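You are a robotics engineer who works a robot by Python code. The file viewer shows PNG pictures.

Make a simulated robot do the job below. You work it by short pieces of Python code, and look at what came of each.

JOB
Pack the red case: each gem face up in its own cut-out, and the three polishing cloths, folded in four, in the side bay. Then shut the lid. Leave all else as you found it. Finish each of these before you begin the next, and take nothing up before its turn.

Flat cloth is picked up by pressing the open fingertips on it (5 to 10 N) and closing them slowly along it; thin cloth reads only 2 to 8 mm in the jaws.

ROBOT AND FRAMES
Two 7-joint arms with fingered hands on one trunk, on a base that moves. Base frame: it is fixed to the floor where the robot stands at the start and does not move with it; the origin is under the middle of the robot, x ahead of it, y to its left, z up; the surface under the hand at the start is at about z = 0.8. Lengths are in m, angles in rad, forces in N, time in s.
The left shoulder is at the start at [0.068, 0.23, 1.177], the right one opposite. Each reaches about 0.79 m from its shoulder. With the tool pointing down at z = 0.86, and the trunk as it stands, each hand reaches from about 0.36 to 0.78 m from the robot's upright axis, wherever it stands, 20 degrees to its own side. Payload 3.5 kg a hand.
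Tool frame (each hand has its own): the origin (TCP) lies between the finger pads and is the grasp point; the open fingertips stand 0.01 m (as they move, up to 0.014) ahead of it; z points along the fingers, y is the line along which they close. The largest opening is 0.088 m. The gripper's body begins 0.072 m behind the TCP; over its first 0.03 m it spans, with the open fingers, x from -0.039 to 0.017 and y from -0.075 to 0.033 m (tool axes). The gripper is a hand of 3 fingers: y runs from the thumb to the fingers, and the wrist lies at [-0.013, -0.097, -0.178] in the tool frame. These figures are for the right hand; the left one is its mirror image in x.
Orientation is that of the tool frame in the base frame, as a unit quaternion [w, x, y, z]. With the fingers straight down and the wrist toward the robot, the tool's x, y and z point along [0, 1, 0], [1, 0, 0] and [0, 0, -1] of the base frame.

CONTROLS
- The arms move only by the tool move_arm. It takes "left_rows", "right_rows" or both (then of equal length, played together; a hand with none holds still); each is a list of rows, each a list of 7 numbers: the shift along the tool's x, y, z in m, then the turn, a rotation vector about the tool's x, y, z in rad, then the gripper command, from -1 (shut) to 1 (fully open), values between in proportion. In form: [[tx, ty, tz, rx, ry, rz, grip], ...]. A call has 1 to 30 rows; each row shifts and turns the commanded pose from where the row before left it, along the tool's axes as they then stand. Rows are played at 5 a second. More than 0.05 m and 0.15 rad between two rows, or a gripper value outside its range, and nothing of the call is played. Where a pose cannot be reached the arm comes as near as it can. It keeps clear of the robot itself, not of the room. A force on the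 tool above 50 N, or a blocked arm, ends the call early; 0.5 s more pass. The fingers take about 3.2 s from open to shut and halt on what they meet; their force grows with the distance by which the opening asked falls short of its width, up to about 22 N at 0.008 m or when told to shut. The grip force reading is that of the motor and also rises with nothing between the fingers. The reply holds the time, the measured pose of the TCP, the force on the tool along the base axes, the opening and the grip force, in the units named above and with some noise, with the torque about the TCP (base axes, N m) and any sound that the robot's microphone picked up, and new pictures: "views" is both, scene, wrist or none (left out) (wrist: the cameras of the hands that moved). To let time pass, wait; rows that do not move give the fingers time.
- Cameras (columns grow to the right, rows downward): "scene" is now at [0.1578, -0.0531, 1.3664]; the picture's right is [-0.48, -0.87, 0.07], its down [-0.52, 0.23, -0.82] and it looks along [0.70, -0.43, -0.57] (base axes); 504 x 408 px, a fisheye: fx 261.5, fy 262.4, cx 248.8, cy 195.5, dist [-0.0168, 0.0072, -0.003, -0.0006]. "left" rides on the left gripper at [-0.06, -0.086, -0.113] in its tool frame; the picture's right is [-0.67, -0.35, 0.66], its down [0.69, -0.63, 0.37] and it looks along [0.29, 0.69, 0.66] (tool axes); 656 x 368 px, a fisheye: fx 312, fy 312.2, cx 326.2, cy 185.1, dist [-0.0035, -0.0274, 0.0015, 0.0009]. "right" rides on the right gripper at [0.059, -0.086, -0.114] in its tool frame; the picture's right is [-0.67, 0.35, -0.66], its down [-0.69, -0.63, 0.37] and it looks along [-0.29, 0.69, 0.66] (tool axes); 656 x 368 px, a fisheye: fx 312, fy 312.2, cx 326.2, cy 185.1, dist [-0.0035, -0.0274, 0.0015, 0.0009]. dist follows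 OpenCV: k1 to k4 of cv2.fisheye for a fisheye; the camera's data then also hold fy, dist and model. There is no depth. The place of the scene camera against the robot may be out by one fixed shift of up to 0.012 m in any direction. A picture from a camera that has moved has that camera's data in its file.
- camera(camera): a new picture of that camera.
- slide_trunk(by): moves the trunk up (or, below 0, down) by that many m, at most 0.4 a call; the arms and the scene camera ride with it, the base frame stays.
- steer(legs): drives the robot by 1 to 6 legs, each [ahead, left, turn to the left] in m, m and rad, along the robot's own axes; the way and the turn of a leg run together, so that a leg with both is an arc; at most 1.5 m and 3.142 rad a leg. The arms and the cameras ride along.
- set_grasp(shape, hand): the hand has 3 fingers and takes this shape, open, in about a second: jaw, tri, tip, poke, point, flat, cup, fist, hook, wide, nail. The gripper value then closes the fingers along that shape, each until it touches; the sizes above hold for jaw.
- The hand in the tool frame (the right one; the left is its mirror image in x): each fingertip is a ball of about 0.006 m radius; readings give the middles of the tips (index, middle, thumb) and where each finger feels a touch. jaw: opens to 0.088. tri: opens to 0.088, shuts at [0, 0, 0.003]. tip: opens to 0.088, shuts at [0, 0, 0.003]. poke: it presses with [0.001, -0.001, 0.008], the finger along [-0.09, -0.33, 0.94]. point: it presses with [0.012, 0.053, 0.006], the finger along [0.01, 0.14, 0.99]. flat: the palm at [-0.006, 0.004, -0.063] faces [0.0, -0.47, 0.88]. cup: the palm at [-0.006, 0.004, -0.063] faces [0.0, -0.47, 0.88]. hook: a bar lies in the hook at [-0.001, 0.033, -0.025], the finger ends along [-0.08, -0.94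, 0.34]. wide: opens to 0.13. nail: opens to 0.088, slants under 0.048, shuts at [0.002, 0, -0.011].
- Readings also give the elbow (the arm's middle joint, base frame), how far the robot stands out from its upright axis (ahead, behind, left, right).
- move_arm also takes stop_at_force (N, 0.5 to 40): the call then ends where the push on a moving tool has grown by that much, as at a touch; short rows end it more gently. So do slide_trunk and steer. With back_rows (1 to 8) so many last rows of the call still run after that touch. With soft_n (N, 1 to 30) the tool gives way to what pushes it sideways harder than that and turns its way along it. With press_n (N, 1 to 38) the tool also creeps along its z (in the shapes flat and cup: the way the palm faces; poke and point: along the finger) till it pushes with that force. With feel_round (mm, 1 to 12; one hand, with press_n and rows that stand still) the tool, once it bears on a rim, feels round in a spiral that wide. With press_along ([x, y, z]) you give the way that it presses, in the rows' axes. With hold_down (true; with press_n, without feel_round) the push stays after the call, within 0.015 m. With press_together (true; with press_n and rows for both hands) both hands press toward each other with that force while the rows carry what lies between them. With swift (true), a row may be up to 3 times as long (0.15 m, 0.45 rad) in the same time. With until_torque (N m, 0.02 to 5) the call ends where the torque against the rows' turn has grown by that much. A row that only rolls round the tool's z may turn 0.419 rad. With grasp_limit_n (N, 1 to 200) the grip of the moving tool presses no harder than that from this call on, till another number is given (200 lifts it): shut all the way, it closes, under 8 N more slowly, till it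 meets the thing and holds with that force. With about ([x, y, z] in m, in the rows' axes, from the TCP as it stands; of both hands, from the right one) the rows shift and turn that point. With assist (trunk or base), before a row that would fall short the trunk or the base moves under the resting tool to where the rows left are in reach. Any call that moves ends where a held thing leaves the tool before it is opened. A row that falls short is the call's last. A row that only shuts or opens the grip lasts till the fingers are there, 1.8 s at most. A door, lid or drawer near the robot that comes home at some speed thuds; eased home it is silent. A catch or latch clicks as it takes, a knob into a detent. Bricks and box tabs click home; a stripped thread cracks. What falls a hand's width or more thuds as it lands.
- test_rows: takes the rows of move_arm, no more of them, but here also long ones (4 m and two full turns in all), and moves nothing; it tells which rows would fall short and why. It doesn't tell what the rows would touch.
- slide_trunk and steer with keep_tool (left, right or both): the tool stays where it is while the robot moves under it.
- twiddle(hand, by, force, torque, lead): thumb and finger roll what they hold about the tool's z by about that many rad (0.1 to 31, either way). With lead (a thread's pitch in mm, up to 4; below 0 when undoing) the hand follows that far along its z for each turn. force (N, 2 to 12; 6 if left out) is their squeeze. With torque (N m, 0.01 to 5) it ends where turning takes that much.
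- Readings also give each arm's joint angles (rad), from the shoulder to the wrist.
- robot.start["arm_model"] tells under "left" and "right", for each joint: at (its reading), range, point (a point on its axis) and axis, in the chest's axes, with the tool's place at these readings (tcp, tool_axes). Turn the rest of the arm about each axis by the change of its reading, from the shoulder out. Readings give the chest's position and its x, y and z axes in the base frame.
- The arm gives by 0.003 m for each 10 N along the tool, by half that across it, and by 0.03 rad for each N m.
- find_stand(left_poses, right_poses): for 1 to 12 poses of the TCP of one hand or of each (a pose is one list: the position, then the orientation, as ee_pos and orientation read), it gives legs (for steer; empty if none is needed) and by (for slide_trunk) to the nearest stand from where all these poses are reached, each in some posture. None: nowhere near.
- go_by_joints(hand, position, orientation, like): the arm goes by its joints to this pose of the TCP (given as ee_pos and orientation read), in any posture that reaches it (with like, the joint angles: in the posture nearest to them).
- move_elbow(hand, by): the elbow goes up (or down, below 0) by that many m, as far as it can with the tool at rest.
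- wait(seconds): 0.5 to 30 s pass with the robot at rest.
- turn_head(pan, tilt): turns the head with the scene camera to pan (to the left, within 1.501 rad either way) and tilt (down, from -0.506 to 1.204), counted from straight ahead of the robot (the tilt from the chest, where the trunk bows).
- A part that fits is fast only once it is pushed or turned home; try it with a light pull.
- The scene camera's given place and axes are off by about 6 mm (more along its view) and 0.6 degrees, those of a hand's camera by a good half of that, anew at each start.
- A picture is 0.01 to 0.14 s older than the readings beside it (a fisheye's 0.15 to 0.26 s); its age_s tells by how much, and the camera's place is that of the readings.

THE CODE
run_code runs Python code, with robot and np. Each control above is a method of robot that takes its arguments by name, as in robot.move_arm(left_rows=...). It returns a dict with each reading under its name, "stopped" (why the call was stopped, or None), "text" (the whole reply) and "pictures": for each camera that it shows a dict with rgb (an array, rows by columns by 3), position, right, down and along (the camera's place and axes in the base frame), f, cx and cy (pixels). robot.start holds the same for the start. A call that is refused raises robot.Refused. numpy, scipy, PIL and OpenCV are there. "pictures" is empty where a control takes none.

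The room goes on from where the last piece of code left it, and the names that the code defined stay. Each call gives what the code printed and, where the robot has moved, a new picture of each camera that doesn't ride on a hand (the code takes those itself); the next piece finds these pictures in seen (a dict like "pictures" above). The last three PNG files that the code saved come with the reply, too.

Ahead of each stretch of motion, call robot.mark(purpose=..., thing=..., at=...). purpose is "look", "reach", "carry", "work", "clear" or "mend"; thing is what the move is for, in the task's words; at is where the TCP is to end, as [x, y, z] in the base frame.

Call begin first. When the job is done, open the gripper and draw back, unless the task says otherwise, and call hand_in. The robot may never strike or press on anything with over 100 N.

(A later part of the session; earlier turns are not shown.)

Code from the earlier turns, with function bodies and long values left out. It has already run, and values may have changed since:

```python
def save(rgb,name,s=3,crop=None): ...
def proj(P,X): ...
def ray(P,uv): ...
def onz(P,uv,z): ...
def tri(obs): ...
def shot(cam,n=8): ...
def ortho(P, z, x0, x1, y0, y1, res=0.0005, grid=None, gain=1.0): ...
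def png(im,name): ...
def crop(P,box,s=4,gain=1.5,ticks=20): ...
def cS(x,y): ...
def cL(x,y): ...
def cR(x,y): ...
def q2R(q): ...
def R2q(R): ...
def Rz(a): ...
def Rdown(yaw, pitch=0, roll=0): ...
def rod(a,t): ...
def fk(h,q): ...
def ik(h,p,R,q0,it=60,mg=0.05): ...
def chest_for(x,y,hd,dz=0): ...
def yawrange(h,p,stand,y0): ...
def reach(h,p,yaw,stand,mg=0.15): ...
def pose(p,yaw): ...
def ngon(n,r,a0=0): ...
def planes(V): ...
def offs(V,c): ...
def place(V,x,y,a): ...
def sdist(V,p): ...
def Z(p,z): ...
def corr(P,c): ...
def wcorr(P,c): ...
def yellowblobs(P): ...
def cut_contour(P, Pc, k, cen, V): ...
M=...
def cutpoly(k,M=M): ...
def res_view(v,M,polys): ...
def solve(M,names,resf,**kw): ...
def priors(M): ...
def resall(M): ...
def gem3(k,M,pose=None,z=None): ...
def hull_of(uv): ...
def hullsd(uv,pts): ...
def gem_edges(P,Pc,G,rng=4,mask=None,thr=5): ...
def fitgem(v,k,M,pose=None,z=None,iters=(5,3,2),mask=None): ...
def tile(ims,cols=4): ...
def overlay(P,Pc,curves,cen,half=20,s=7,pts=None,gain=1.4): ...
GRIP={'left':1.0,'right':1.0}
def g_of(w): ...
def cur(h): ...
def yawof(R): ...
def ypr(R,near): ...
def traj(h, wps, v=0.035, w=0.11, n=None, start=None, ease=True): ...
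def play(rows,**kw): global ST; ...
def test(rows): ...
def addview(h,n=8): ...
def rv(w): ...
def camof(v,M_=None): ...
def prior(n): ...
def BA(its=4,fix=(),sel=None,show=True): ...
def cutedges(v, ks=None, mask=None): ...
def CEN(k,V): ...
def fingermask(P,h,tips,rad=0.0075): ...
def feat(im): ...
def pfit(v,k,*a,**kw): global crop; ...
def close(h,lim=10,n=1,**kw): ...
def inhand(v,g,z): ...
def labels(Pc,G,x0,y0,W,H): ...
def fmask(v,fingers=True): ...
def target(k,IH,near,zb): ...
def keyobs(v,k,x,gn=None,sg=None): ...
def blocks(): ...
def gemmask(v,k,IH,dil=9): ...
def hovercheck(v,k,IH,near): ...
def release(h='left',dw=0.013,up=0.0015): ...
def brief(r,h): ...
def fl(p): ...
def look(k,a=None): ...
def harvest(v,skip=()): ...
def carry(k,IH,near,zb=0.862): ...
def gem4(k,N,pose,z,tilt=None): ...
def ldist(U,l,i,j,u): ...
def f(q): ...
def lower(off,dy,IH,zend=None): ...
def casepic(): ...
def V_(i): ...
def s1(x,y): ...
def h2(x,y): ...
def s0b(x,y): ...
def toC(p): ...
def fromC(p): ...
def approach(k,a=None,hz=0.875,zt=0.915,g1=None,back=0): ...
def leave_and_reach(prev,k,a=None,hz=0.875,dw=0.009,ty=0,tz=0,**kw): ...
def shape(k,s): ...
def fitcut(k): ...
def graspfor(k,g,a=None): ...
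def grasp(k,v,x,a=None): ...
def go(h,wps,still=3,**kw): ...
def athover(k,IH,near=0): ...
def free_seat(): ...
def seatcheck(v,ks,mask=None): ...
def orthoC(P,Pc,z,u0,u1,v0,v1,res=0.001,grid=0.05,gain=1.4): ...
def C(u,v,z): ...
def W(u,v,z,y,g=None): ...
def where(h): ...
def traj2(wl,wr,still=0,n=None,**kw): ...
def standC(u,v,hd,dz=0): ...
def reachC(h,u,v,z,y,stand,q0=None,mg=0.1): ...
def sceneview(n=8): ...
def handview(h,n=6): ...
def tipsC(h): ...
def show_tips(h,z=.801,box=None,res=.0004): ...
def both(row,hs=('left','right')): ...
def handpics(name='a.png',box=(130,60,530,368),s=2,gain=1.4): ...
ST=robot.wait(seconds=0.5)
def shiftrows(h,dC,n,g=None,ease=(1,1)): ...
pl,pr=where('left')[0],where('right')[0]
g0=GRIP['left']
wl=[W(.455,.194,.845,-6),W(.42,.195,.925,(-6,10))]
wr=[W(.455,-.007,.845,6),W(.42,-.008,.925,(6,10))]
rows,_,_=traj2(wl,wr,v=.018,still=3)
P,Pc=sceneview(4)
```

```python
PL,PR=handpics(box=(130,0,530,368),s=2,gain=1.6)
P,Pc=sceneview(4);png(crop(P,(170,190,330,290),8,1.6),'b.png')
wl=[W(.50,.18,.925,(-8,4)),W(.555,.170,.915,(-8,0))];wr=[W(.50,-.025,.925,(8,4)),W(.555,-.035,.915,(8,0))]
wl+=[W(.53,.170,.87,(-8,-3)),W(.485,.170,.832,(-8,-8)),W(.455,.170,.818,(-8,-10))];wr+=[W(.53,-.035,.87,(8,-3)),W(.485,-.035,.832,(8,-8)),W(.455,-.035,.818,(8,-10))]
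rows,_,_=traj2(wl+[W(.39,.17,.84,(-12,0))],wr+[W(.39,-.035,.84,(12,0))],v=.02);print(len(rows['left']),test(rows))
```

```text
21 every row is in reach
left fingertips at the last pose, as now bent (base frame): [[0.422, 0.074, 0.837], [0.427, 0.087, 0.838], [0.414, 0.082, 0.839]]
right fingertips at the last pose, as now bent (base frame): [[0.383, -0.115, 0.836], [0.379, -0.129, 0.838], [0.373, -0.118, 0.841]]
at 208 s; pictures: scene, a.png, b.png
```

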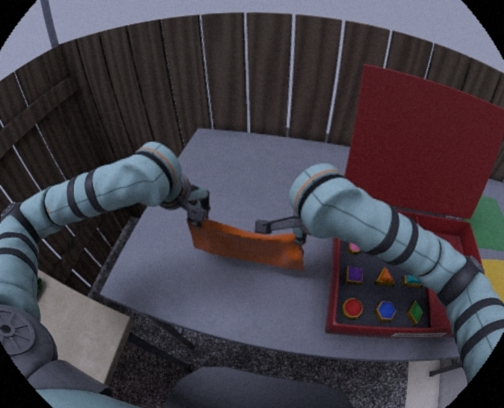

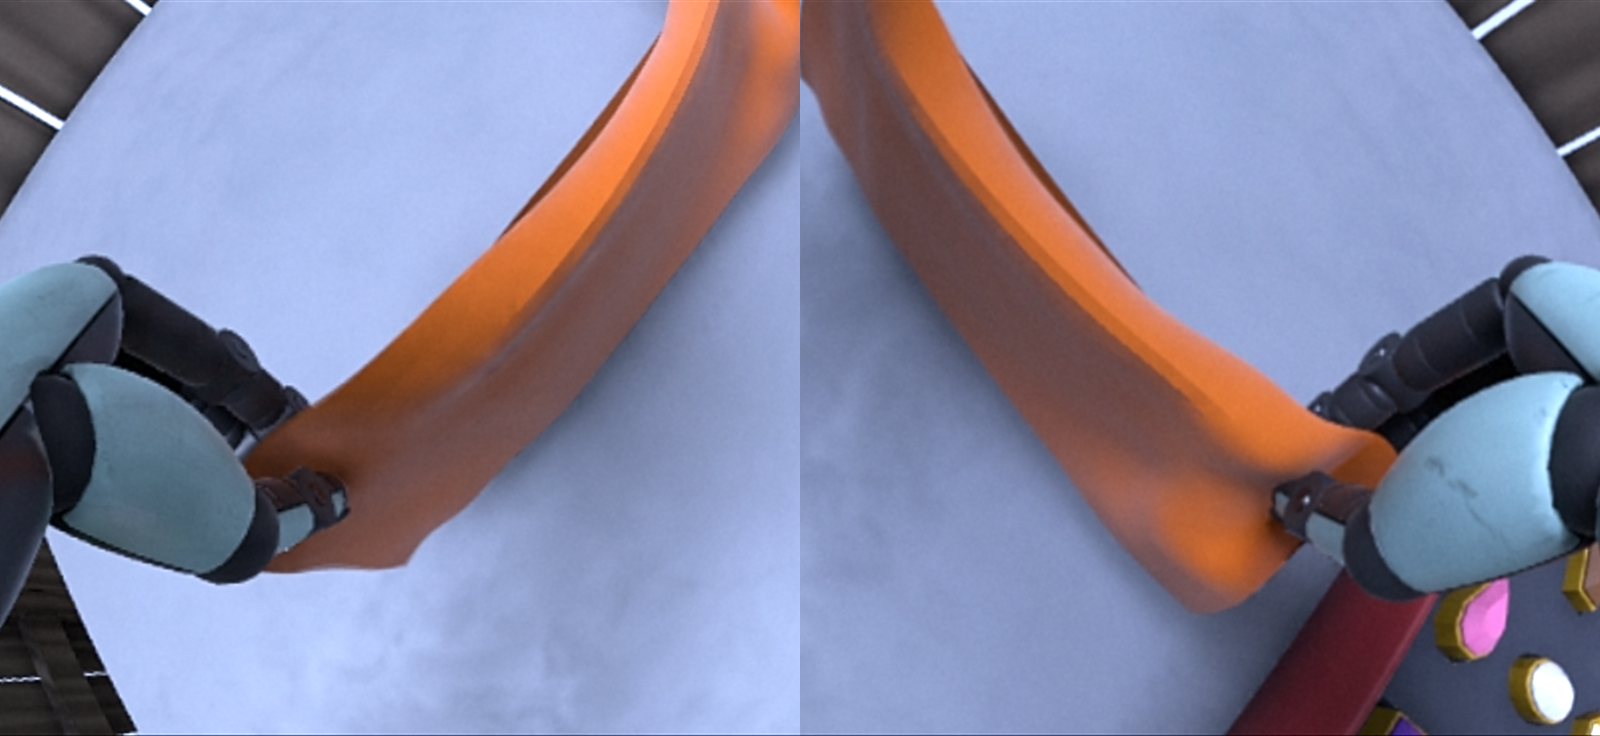

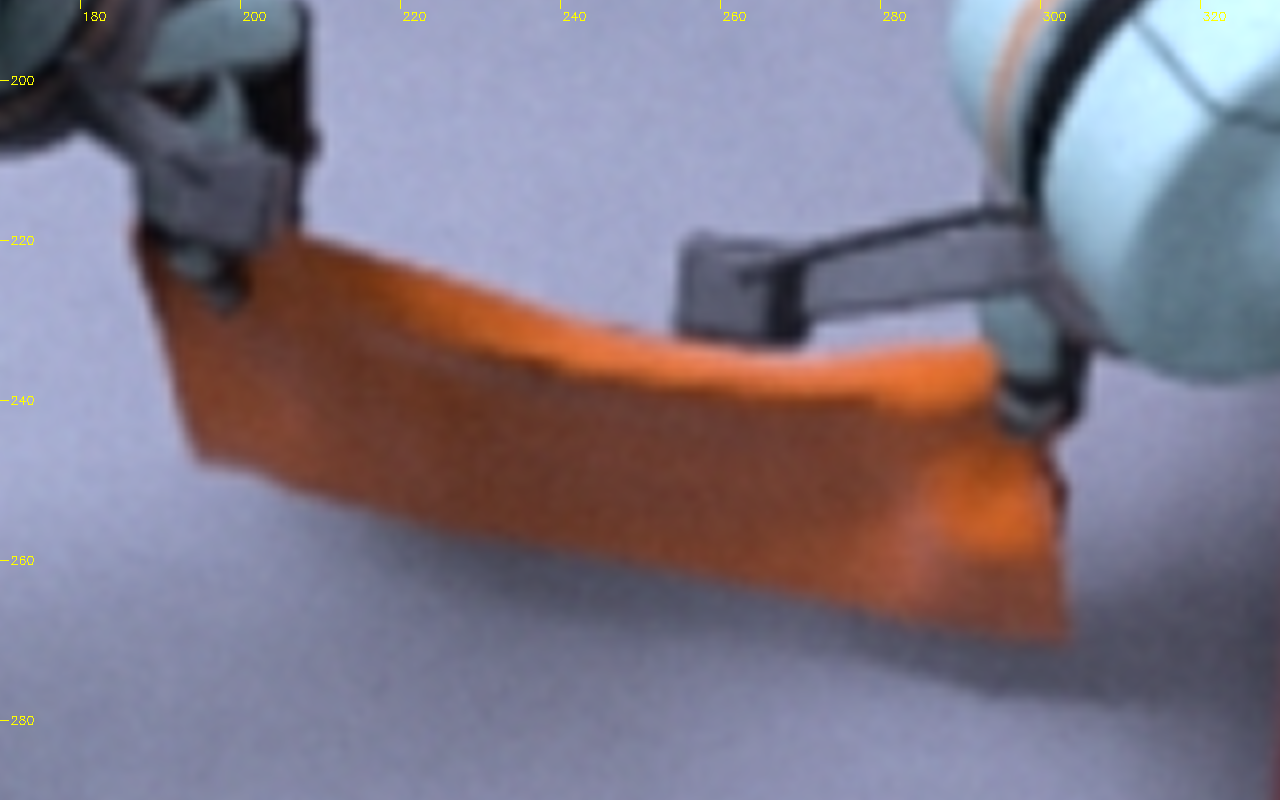

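```python
cl,cr=corr(PL,M['left']),corr(PR,M['right'])
for nm,o in dict(lc=[(Pc,(194.5,247.5)),(cl,(392.5,282.5))],rc=[(Pc,(303.5,270.5)),(cr,(266,306))],ltop=[(Pc,(207,219)),(cl,(345,203))]).items():
    X,e=tri(o);print(nm,toC(X),e)
# cross-section at the middle: rays of the three cameras against the plane v=0.093
def onv(Pc_,uv,v0):
    o=toC(Pc_['position']);d=toC(ray(Pc_,np.array(uv,float)));return o+d*(v0-o[1])/d[1]
for nm,c_,ps in(('L',cl,[(190+x/2,y/2) for x,y in[(560,175),(590,160),(640,200),(610,215),(660,300),(700,240)]]),('R',cr,[(66+(x-800)/2,y/2) for x,y in[(1040,165),(1010,200),(950,330)]])):
    for u in ps:print(nm,u,onv(c_,u,.093).round(3))
for u in[(247,231),(247,237),(247,257)]:
    o=toC(Pc['position']);d=toC(ray(Pc,np.array(u,float)));print(u,[(o+d*(uu-o[0])/d[0]).round(3) for uu in(.40,.42,.44)])
```

```text
lc [0.4139 0.2197 0.834 ] [array([0.3, 0. ]), array([-0.6,  0.8])]
rc [ 0.3974 -0.0328  0.8585] [array([ 0.6, -0.5]), array([-2.4,  0.2])]
ltop [0.4245 0.1757 0.9414] [array([-0.1,  0.1]), array([-0.3, -0.8])]
L (470.0, 87.5) [0.43  0.093 0.91 ]
L (485.0, 80.0) [0.416 0.093 0.93 ]
L (510.0, 100.0) [0.402 0.093 0.925]
L (495.0, 107.5) [0.415 0.093 0.904]
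L (520.0, 150.0) [0.4   0.093 0.865]
L (540.0, 120.0) [0.385 0.093 0.926]
R (186.0, 82.5) [0.431 0.093 0.913]
R (171.0, 100.0) [0.424 0.093 0.902]
R (141.0, 165.0) [0.411 0.093 0.816]
(247, 231) [array([0.4  , 0.087, 0.962]), array([0.42 , 0.093, 0.933]), array([0.44 , 0.098, 0.904])]
(247, 237) [array([0.4  , 0.088, 0.943]), array([0.42 , 0.093, 0.912]), array([0.44 , 0.099, 0.881])]
(247, 257) [array([0.4  , 0.09 , 0.867]), array([0.42 , 0.096, 0.83 ]), array([0.44 , 0.102, 0.794])]
at 208 s; pictures: none, as the robot has not moved
```

```python
robot.mark(purpose='work',thing='orange polishing cloth',at=fl(C(.52,.195,.823)))
path=[(.425,.885,12),(.468,.848,19),(.52,.823,25)]
wl=[W(u,.195,z,(-6,p)) for u,z,p in path];wr=[W(u,-.009,z,(6,p)) for u,z,p in path]
rows,_,_=traj2(wl,wr,v=.015,still=1);print(len(rows['left']),test(rows));r=play(rows)
handpics(box=(130,0,530,368),s=2,gain=1.4)
P,Pc=sceneview(2);png(crop(P,(160,170,340,300),6,1.4),'b.png')
```

```text
13 every row is in reach
left fingertips at the last pose, as now bent (base frame): [[0.553, 0.071, 0.817], [0.557, 0.084, 0.818], [0.546, 0.078, 0.823]]
right fingertips at the last pose, as now bent (base frame): [[0.513, -0.118, 0.815], [0.509, -0.132, 0.819], [0.506, -0.12, 0.824]]
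left t 210.8 pos [0.55   0.0777 0.8232] ypr [-18.6  25.    0.1] F [-1.2, 1.4, -1.6] w 0.0041 gf 21.9 stop None
right t 210.8 pos [ 0.5051 -0.1215  0.8234] ypr [-6.3 25.  -0.1] F [-0.4, 2.2, -0.2] w 0.0039 gf 22.3 stop None
at 211 s; pictures: scene, a.png, b.png
```

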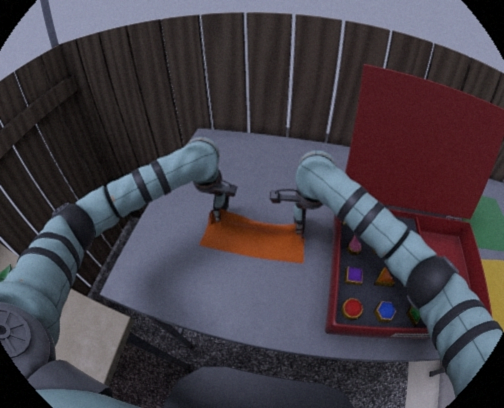

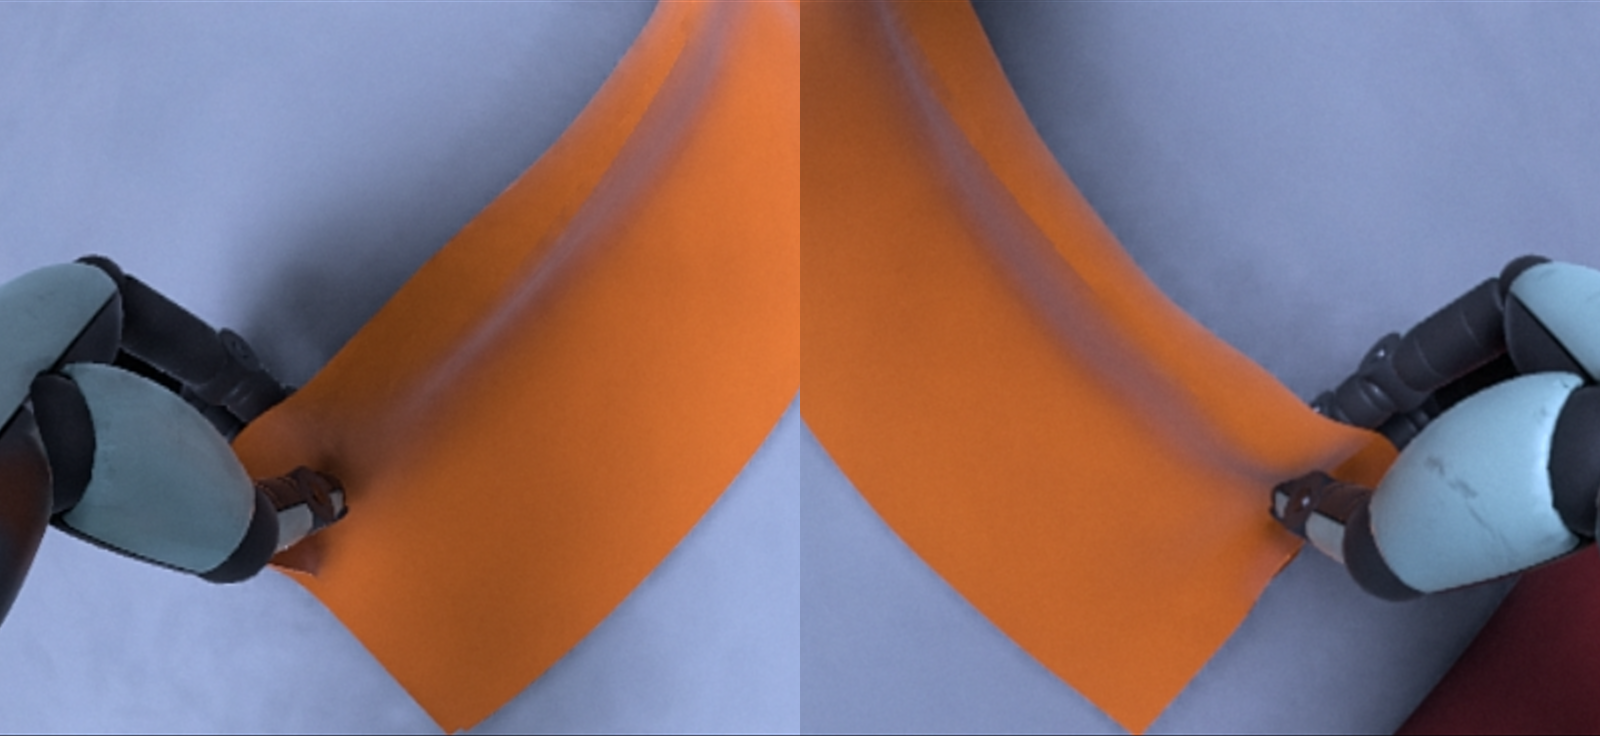

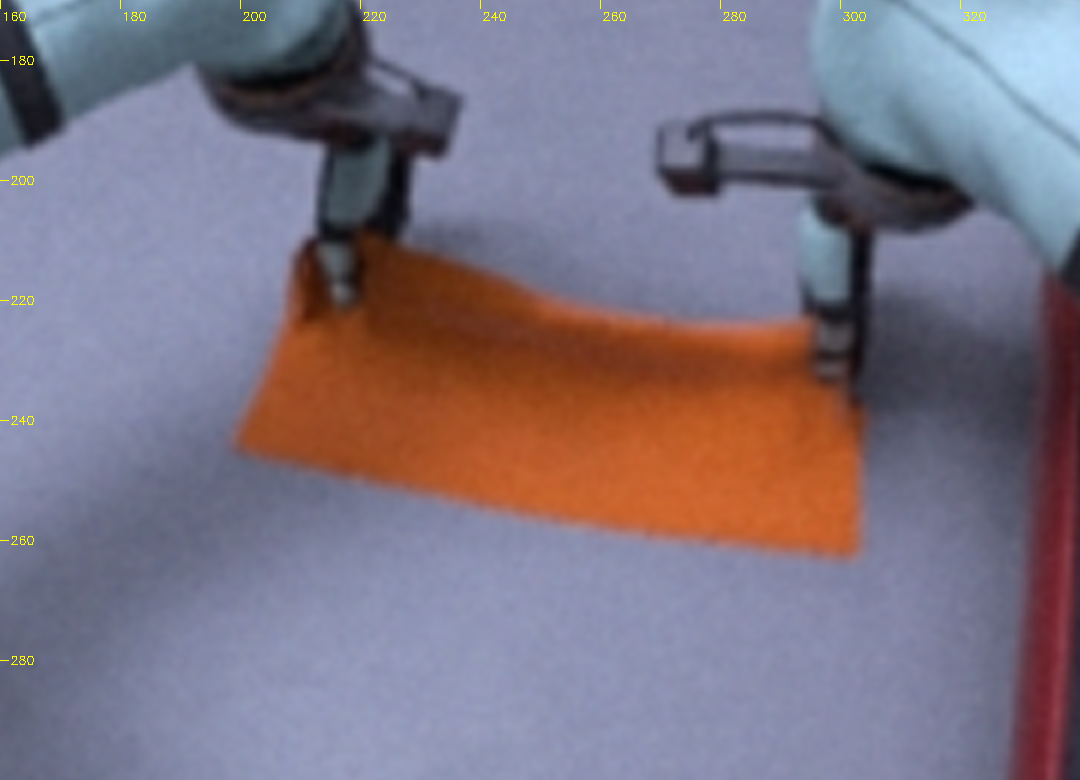

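```python
robot.mark(purpose='clear',thing='orange polishing cloth',at=fl(C(.555,.2,.87)))
go_=g_of(.034)
r=play(both([[0,0,0,0,0,0,go_]]))
wl=[W(.548,.197,.832,(-6,22),g_of(.05)),W(.56,.205,.872,(-10,14),g_of(.06))];wr=[W(.548,-.009,.832,(6,22),g_of(.05)),W(.555,-.002,.872,(12,14),g_of(.06))]
rows,_,_=traj2(wl,wr,v=.015,still=2);print(len(rows['left']),test(rows));r=play(rows)
handpics(box=(130,0,530,368),s=2,gain=1.4)
P,Pc=sceneview(3);png(orthoC(P,Pc,.803,.35,.7,-.12,.3,.0004,.02),'b.png')
```

```text
left t 212.0 pos [0.5499 0.0779 0.8231] ypr [-18.6  24.9   0.2] F [-0.8, 2.4, -1.6] w 0.0331 gf 0.0 stop None
right t 212.0 pos [ 0.5051 -0.1214  0.8228] ypr [-6.4 25.  -0.1] F [-0.7, 1.6, 0.0] w 0.0345 gf 0.1 stop None
8 every row is in reach
left fingertips at the last pose, as now bent (base frame): [[0.608, 0.066, 0.862], [0.614, 0.079, 0.863], [0.569, 0.088, 0.876]]
right fingertips at the last pose, as now bent (base frame): [[0.563, -0.117, 0.863], [0.563, -0.131, 0.864], [0.518, -0.122, 0.876]]
left t 214.1 pos [0.5911 0.0791 0.8719] ypr [-22.4  13.9  -0.1] F [-0.5, 0.4, -1.0] w 0.0596 gf 0.1 stop None
right t 214.1 pos [ 0.5417 -0.1222  0.8722] ypr [-0.5 14.3 -0.1] F [0.0, 0.8, -1.8] w 0.0605 gf 0.1 stop None
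at 214 s; pictures: scene, a.png, b.png
```

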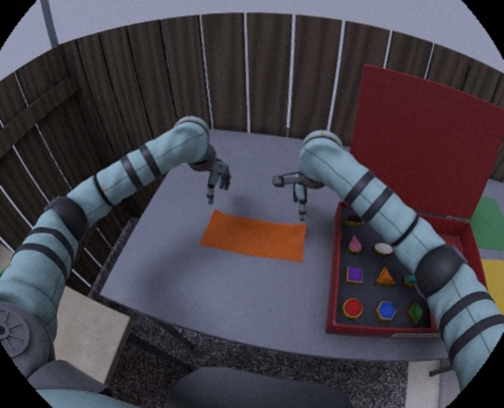

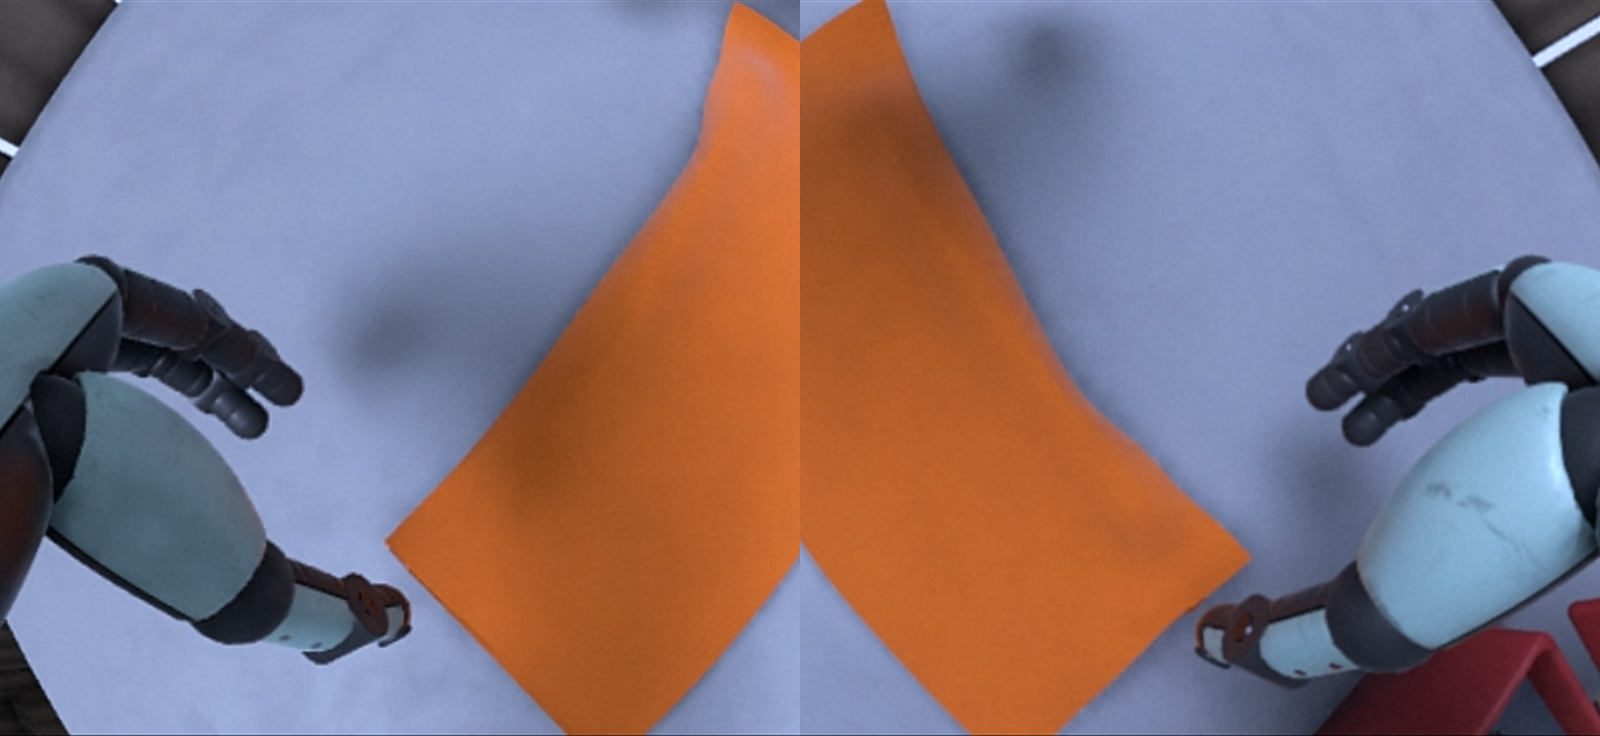

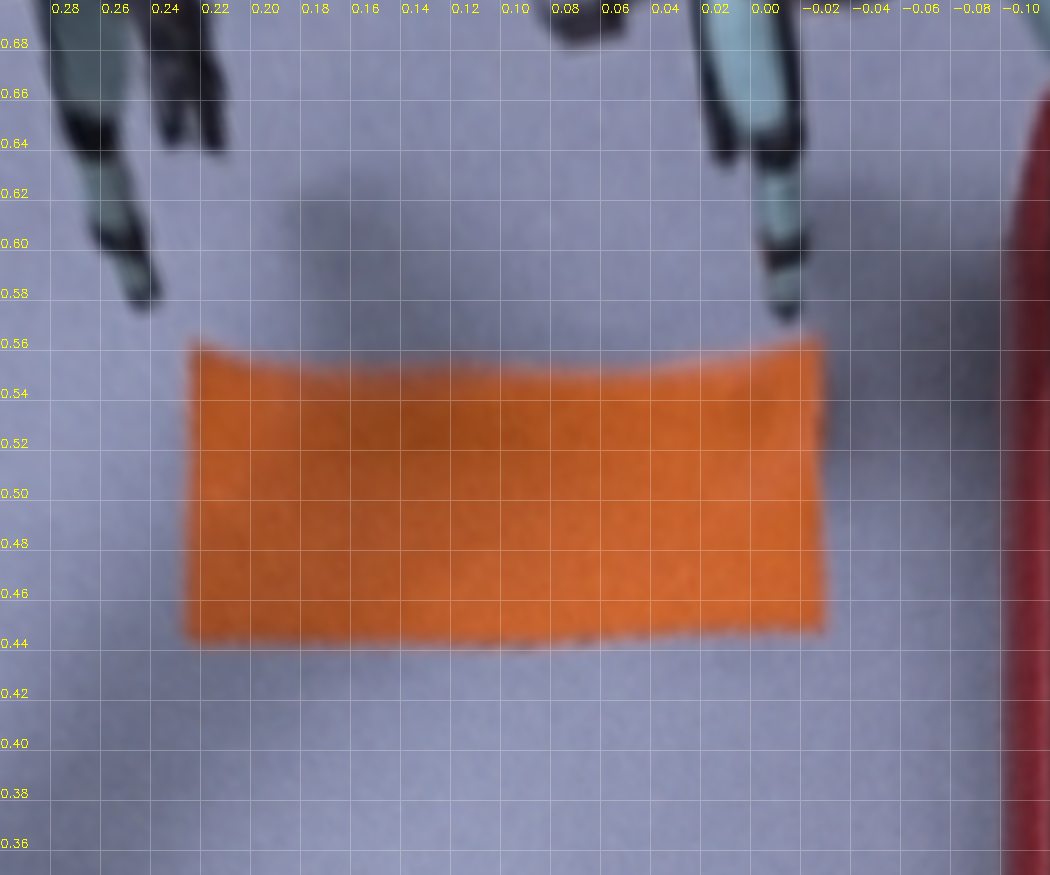

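```python
robot.mark(purpose='reach',thing='orange polishing cloth',at=fl(C(.5,.098,.811)))
wl=[W(.50,.275,.93,(-30,6)),W(.43,.29,.96,(-50,0),1.)];wr=[W(.525,.05,.875,(55,6),1.),W(.502,.093,.845,(85,0),1.),W(.5,.098,.82,(90,-.5),1.)]
rows,_,_=traj2(wl,wr,v=.025,w=.13,still=1);print(len(rows['left']),test(rows));r=play(rows)
print(where('right'),ST['right_joint angles'])
a,_=show_tips('right',.804,box=(.38,.62,-.08,.28),res=.0005);png(a,'a.png')
P,Pc=handview('left');png(crop(P,(200,0,656,368),2,1.3),'b.png')
```

```text
14 every row is in reach
left fingertips at the last pose, as now bent (base frame): [[0.493, 0.156, 0.956], [0.507, 0.163, 0.957], [0.466, 0.222, 0.958]]
right fingertips at the last pose, as now bent (base frame): [[0.513, 0.024, 0.817], [0.527, 0.02, 0.818], [0.502, -0.048, 0.817]]
left t 217.8 pos [0.4828 0.19   0.9606] ypr [-62.5   0.2  -0.2] F [-0.8, 0.5, -2.0] w 0.0858 gf 0.2 stop None
right t 217.8 pos [ 0.5098 -0.0123  0.8198] ypr [77.5 -0.6 -0.3] F [-1.1, 0.5, -1.7] w 0.086 gf 0.1 stop None
(array([0.5004, 0.0983, 0.8198]), array([89.9778, -0.607 , -0.2793])) [1.138, 0.096, -0.75, 0.986, 1.59, -1.367, -0.421]
at 218 s; pictures: scene, a.png, b.png
```

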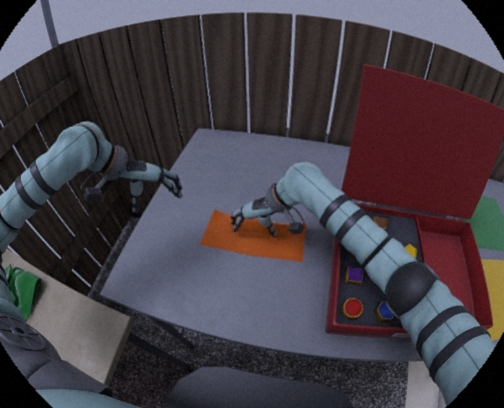

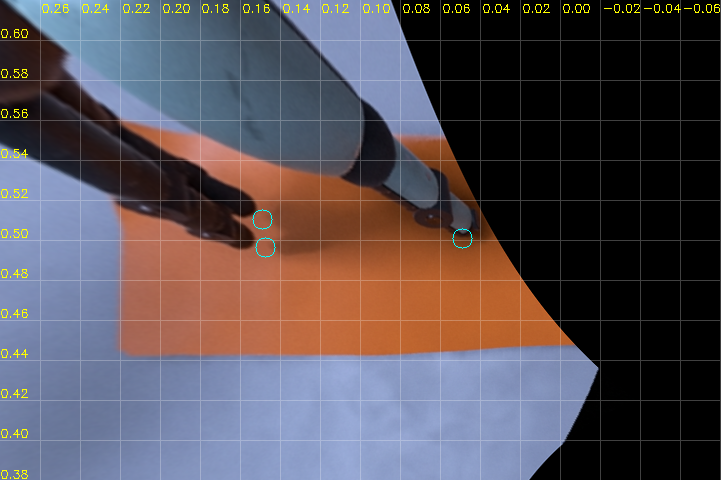

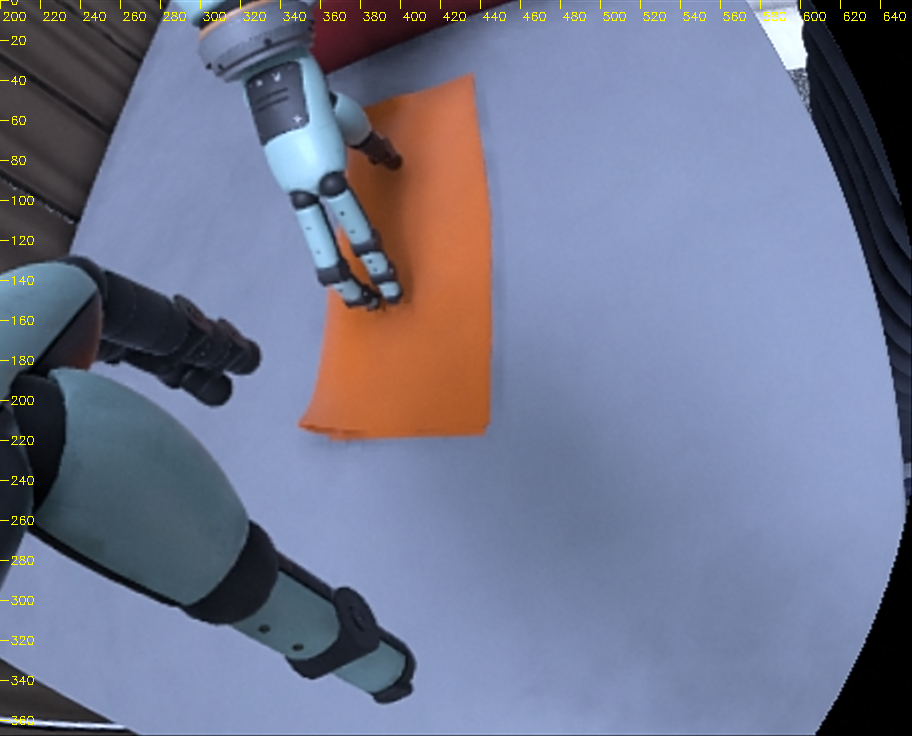

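```python
robot.mark(purpose='work',thing='orange polishing cloth',at=fl(C(.5,.098,.811)))
r=play(both([[0,0,.004,0,0,0,1.]]+[[0,0,0,0,0,0,1.]]*4,['right']),press_n=8);print(ST['right_fingertips'])
r=play(both([[0,0,0,0,0,0,g] for g in np.linspace(1,0,6)[1:]],['right']),press_n=8);print(ST['right_fingertips'])
P,Pc=handview('left',2);png(crop(P,(290,0,500,250),4,1.3),'b.png');P,Pc=handview('right',2);png(crop(P,(60,0,500,368),2,1.3),'a.png')
```

```text
right t 218.9 pos [ 0.5099 -0.0116  0.8085] ypr [77.4 -1.  -0.4] F [0.6, -0.4, 7.8] w 0.0872 gf 0.1 stop None
[[0.0044, 0.0488, 0.0017], [-0.0092, 0.0499, 0.0027], [-0.0007, -0.0515, 0.0007]]
right t 221.8 pos [ 0.5097 -0.0111  0.8083] ypr [77.4 -0.7 -0.3] F [-0.6, 1.0, 5.1] w 0.0315 gf 5.3 stop None
[[0.0052, 0.0163, 0.0016], [-0.0092, 0.0203, 0.0016], [0.0011, -0.0133, -0.0005]]
at 222 s; pictures: scene, b.png, a.png
```

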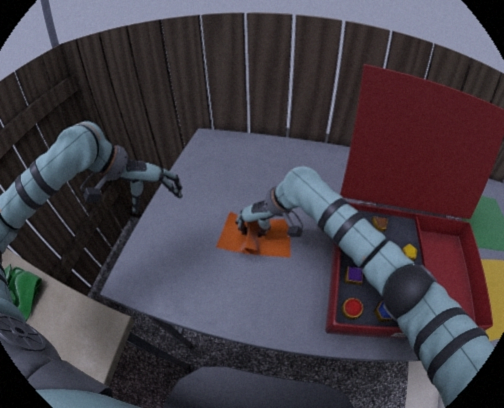

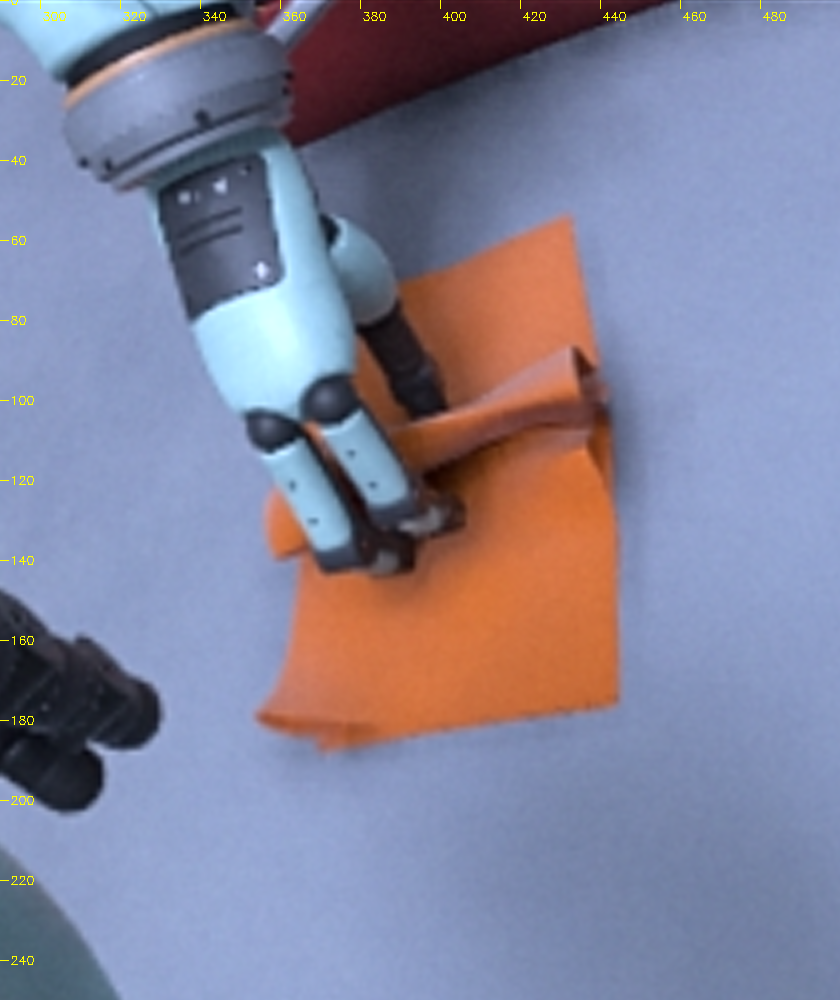

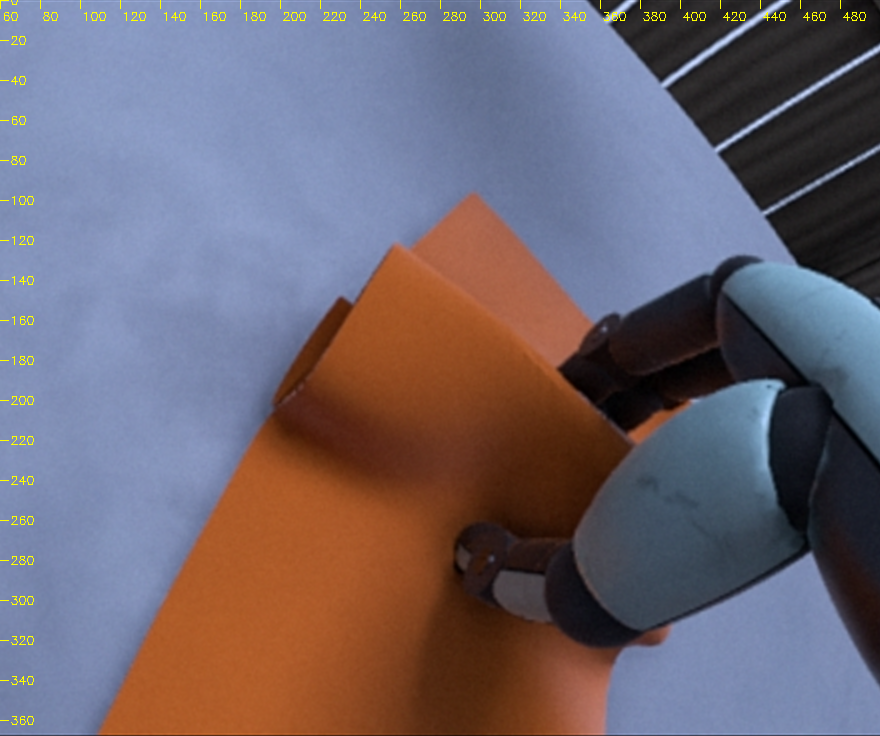

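```python
r=play(both([[0,0,0,0,0,0,-1.]]*2,['right']),press_n=6);print(ST['right_fingertips'])
robot.mark(purpose='carry',thing='orange polishing cloth',at=fl(C(.52,-.43,.83)))
GRIP['right']=-1.
go('right',[W(.5,.098,.86,90),W(.495,.09,.93,84),W(.475,.04,.985,60)],v=.02,still=3)
print(ST['right_fingertips'])
P,Pc=handview('left',1);png(crop(P,(230,0,500,200),4,1.3),'b.png');P,Pc=handview('right',1);png(crop(P,(60,0,500,368),2,1.3),'a.png')
```

```text
right t 223.4 pos [ 0.5097 -0.0117  0.8086] ypr [77.4 -0.7 -0.2] F [-1.5, 1.4, 5.3] w 0.0108 gf 22.5 stop None
[[0.0057, 0.0067, 0.0023], [-0.009, 0.0085, 0.0014], [0.0006, -0.0064, -0.0002]]
right t 226.9 pos [ 0.472  -0.0638  0.9821] ypr [47.7  0.1  0.2] F [0.3, 1.3, -2.0] w 0.0014 gf 21.4 stop None
[[0.0056, 0.0062, 0.0039], [-0.0088, 0.0044, 0.0031], [0.002, -0.0076, 0.0019]]
at 227 s; pictures: scene, b.png, a.png
```

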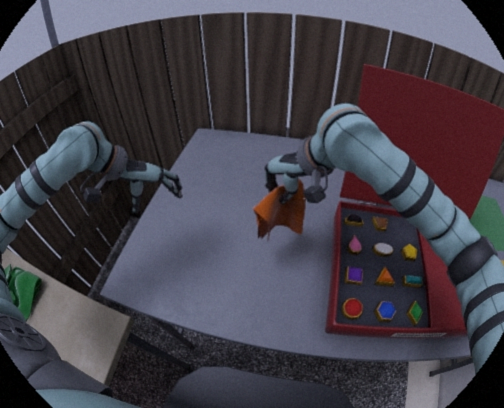

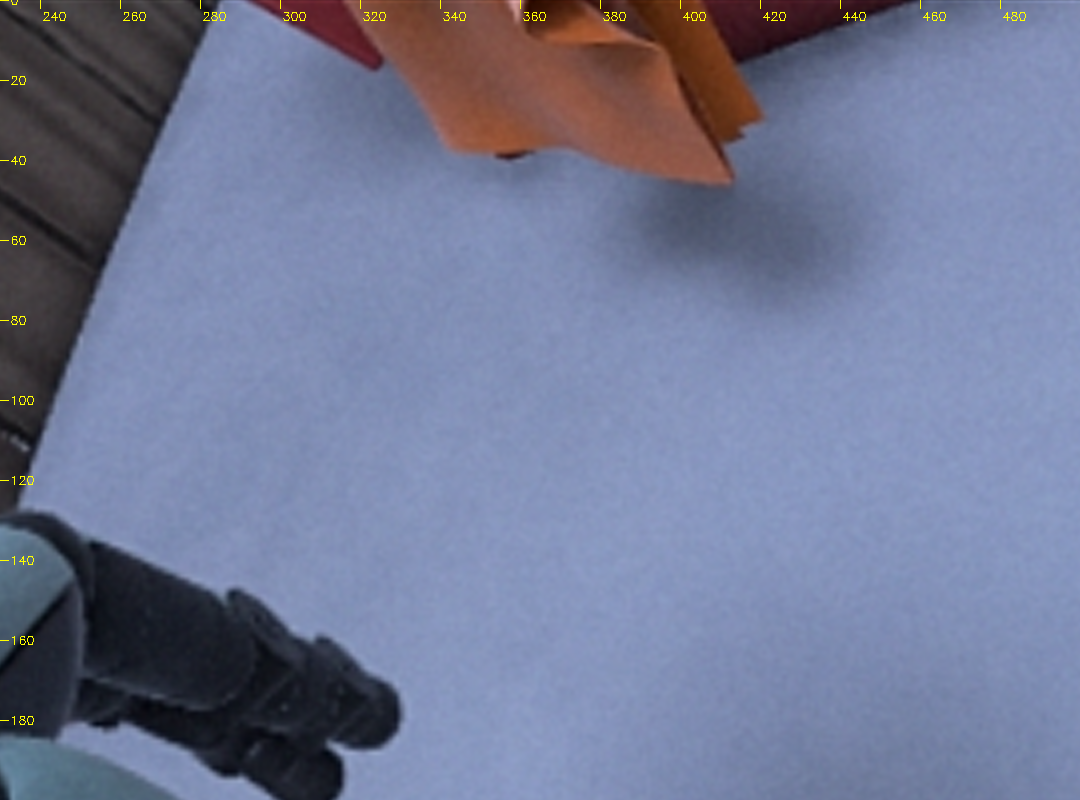

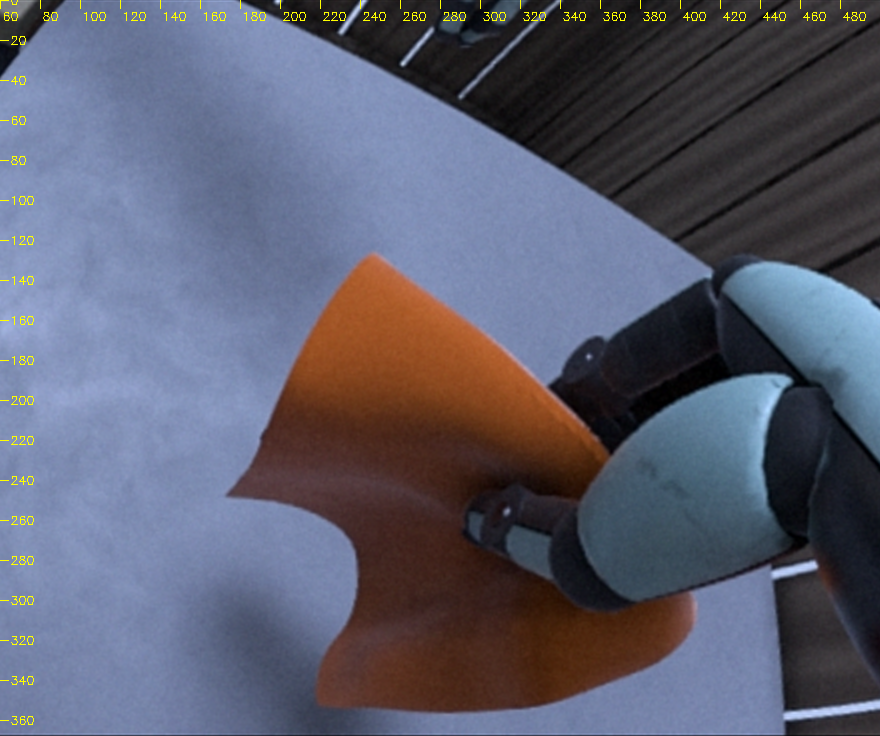

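```python
go('right',[W(.455,-.12,.995,35),W(.425,-.38,.99,(4,6)),W(.42,-.43,.955,(0,9)),W(.42,-.43,.915,(0,11))],v=.03,still=2)
print(where('right'),ST['right_joint angles'],toC(ST['right_elbow']))
P,Pc=handview('right',1);png(crop(P,(0,0,656,368),2,1.3),'a.png');P,Pc=sceneview(1);png(crop(P,(360,150,504,350),5,1.4),'b.png')
```

```text
right t 231.6 pos [ 0.316  -0.5113  0.9162] ypr [-12.4  10.8  -0. ] F [-0.2, 1.9, -0.6] w 0.0007 gf 22.0 stop None
(array([ 0.4191, -0.4308,  0.9162]), array([ 0.0968, 10.7696, -0.0271])) [0.246, 1.459, -0.162, 1.955, 1.611, -1.361, 0.897] [ 0.0883 -0.5469  1.115 ]
at 232 s; pictures: scene, a.png, b.png
```

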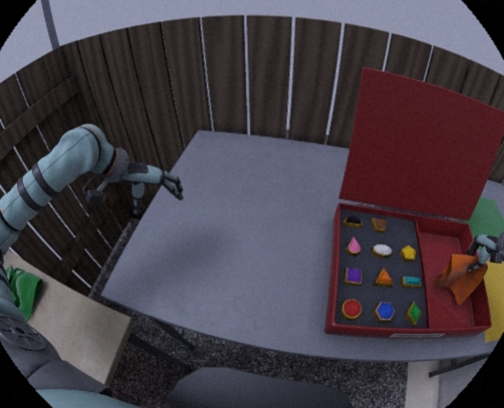

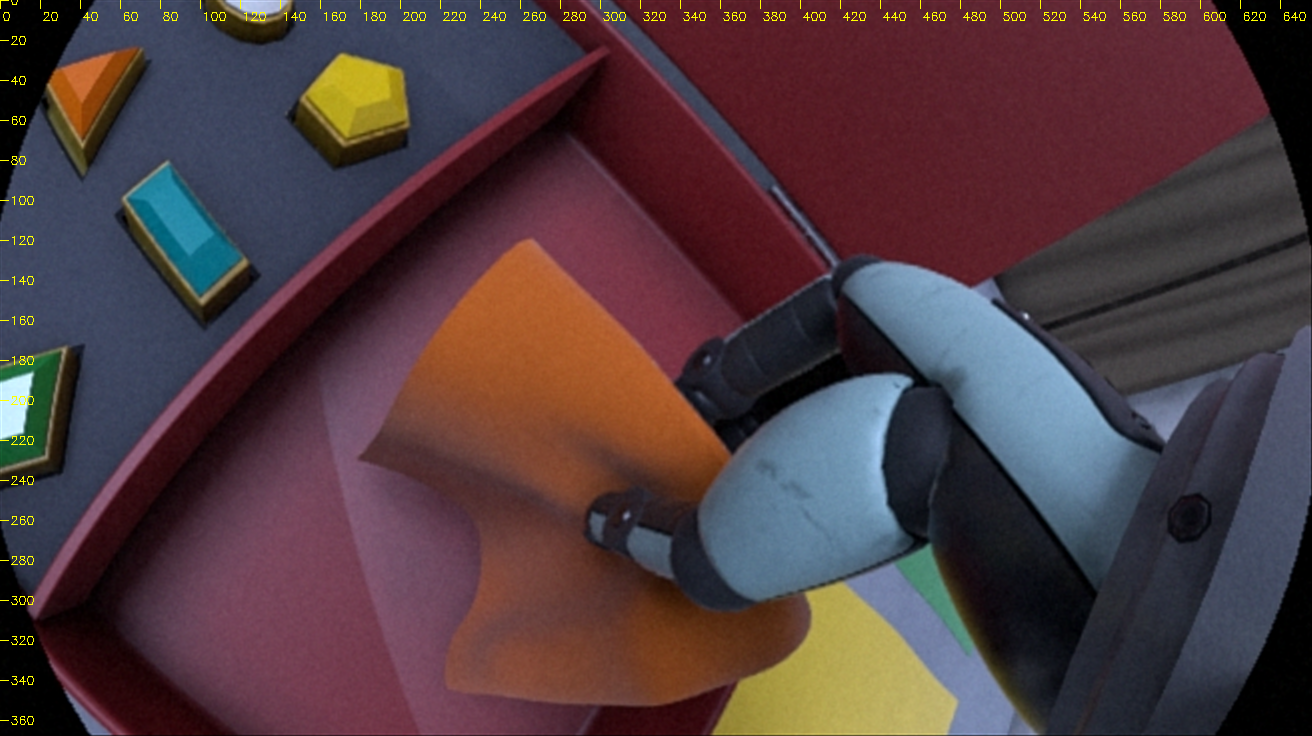

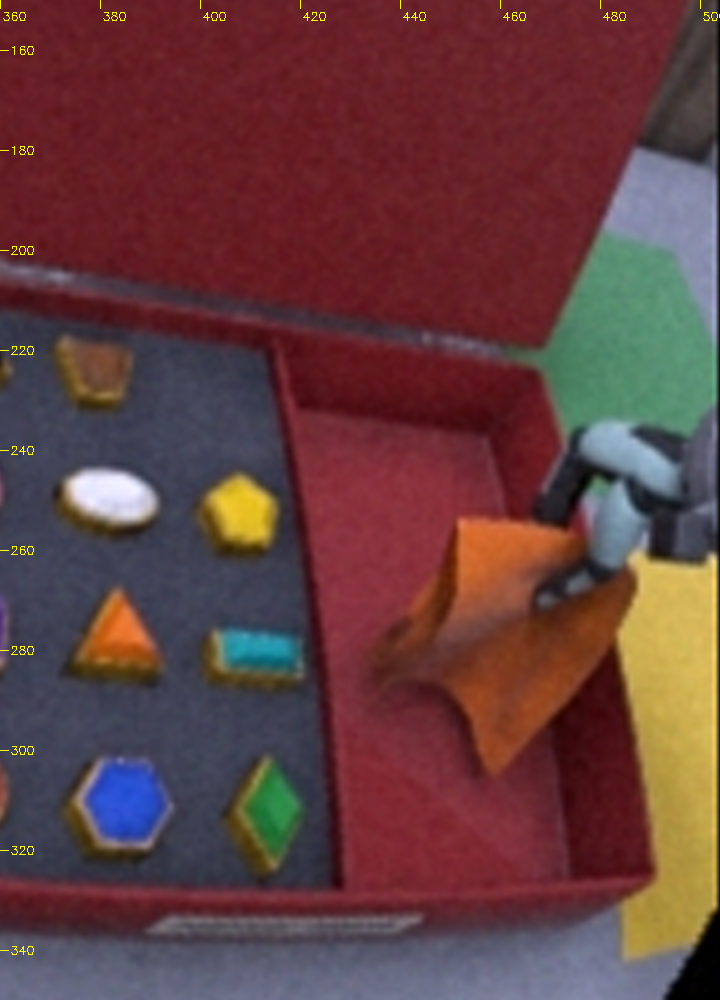

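```python
go('right',[W(.405,-.43,.902,(0,11)),W(.445,-.43,.88,(0,15)),W(.487,-.43,.848,(0,21)),W(.52,-.43,.83,(0,24))],v=.015,still=1)
P,Pc=handview('right',1);png(crop(P,(0,0,656,368),2,1.5),'a.png');P,Pc=sceneview(1);png(crop(P,(360,150,504,350),5,1.4),'b.png')
```

```text
right t 234.5 pos [ 0.4148 -0.5327  0.8295] ypr [-12.5  24.   -0. ] F [0.0, 1.9, -1.3] w 0.0007 gf 21.8 stop None
at 236 s; pictures: scene, a.png, b.png
```

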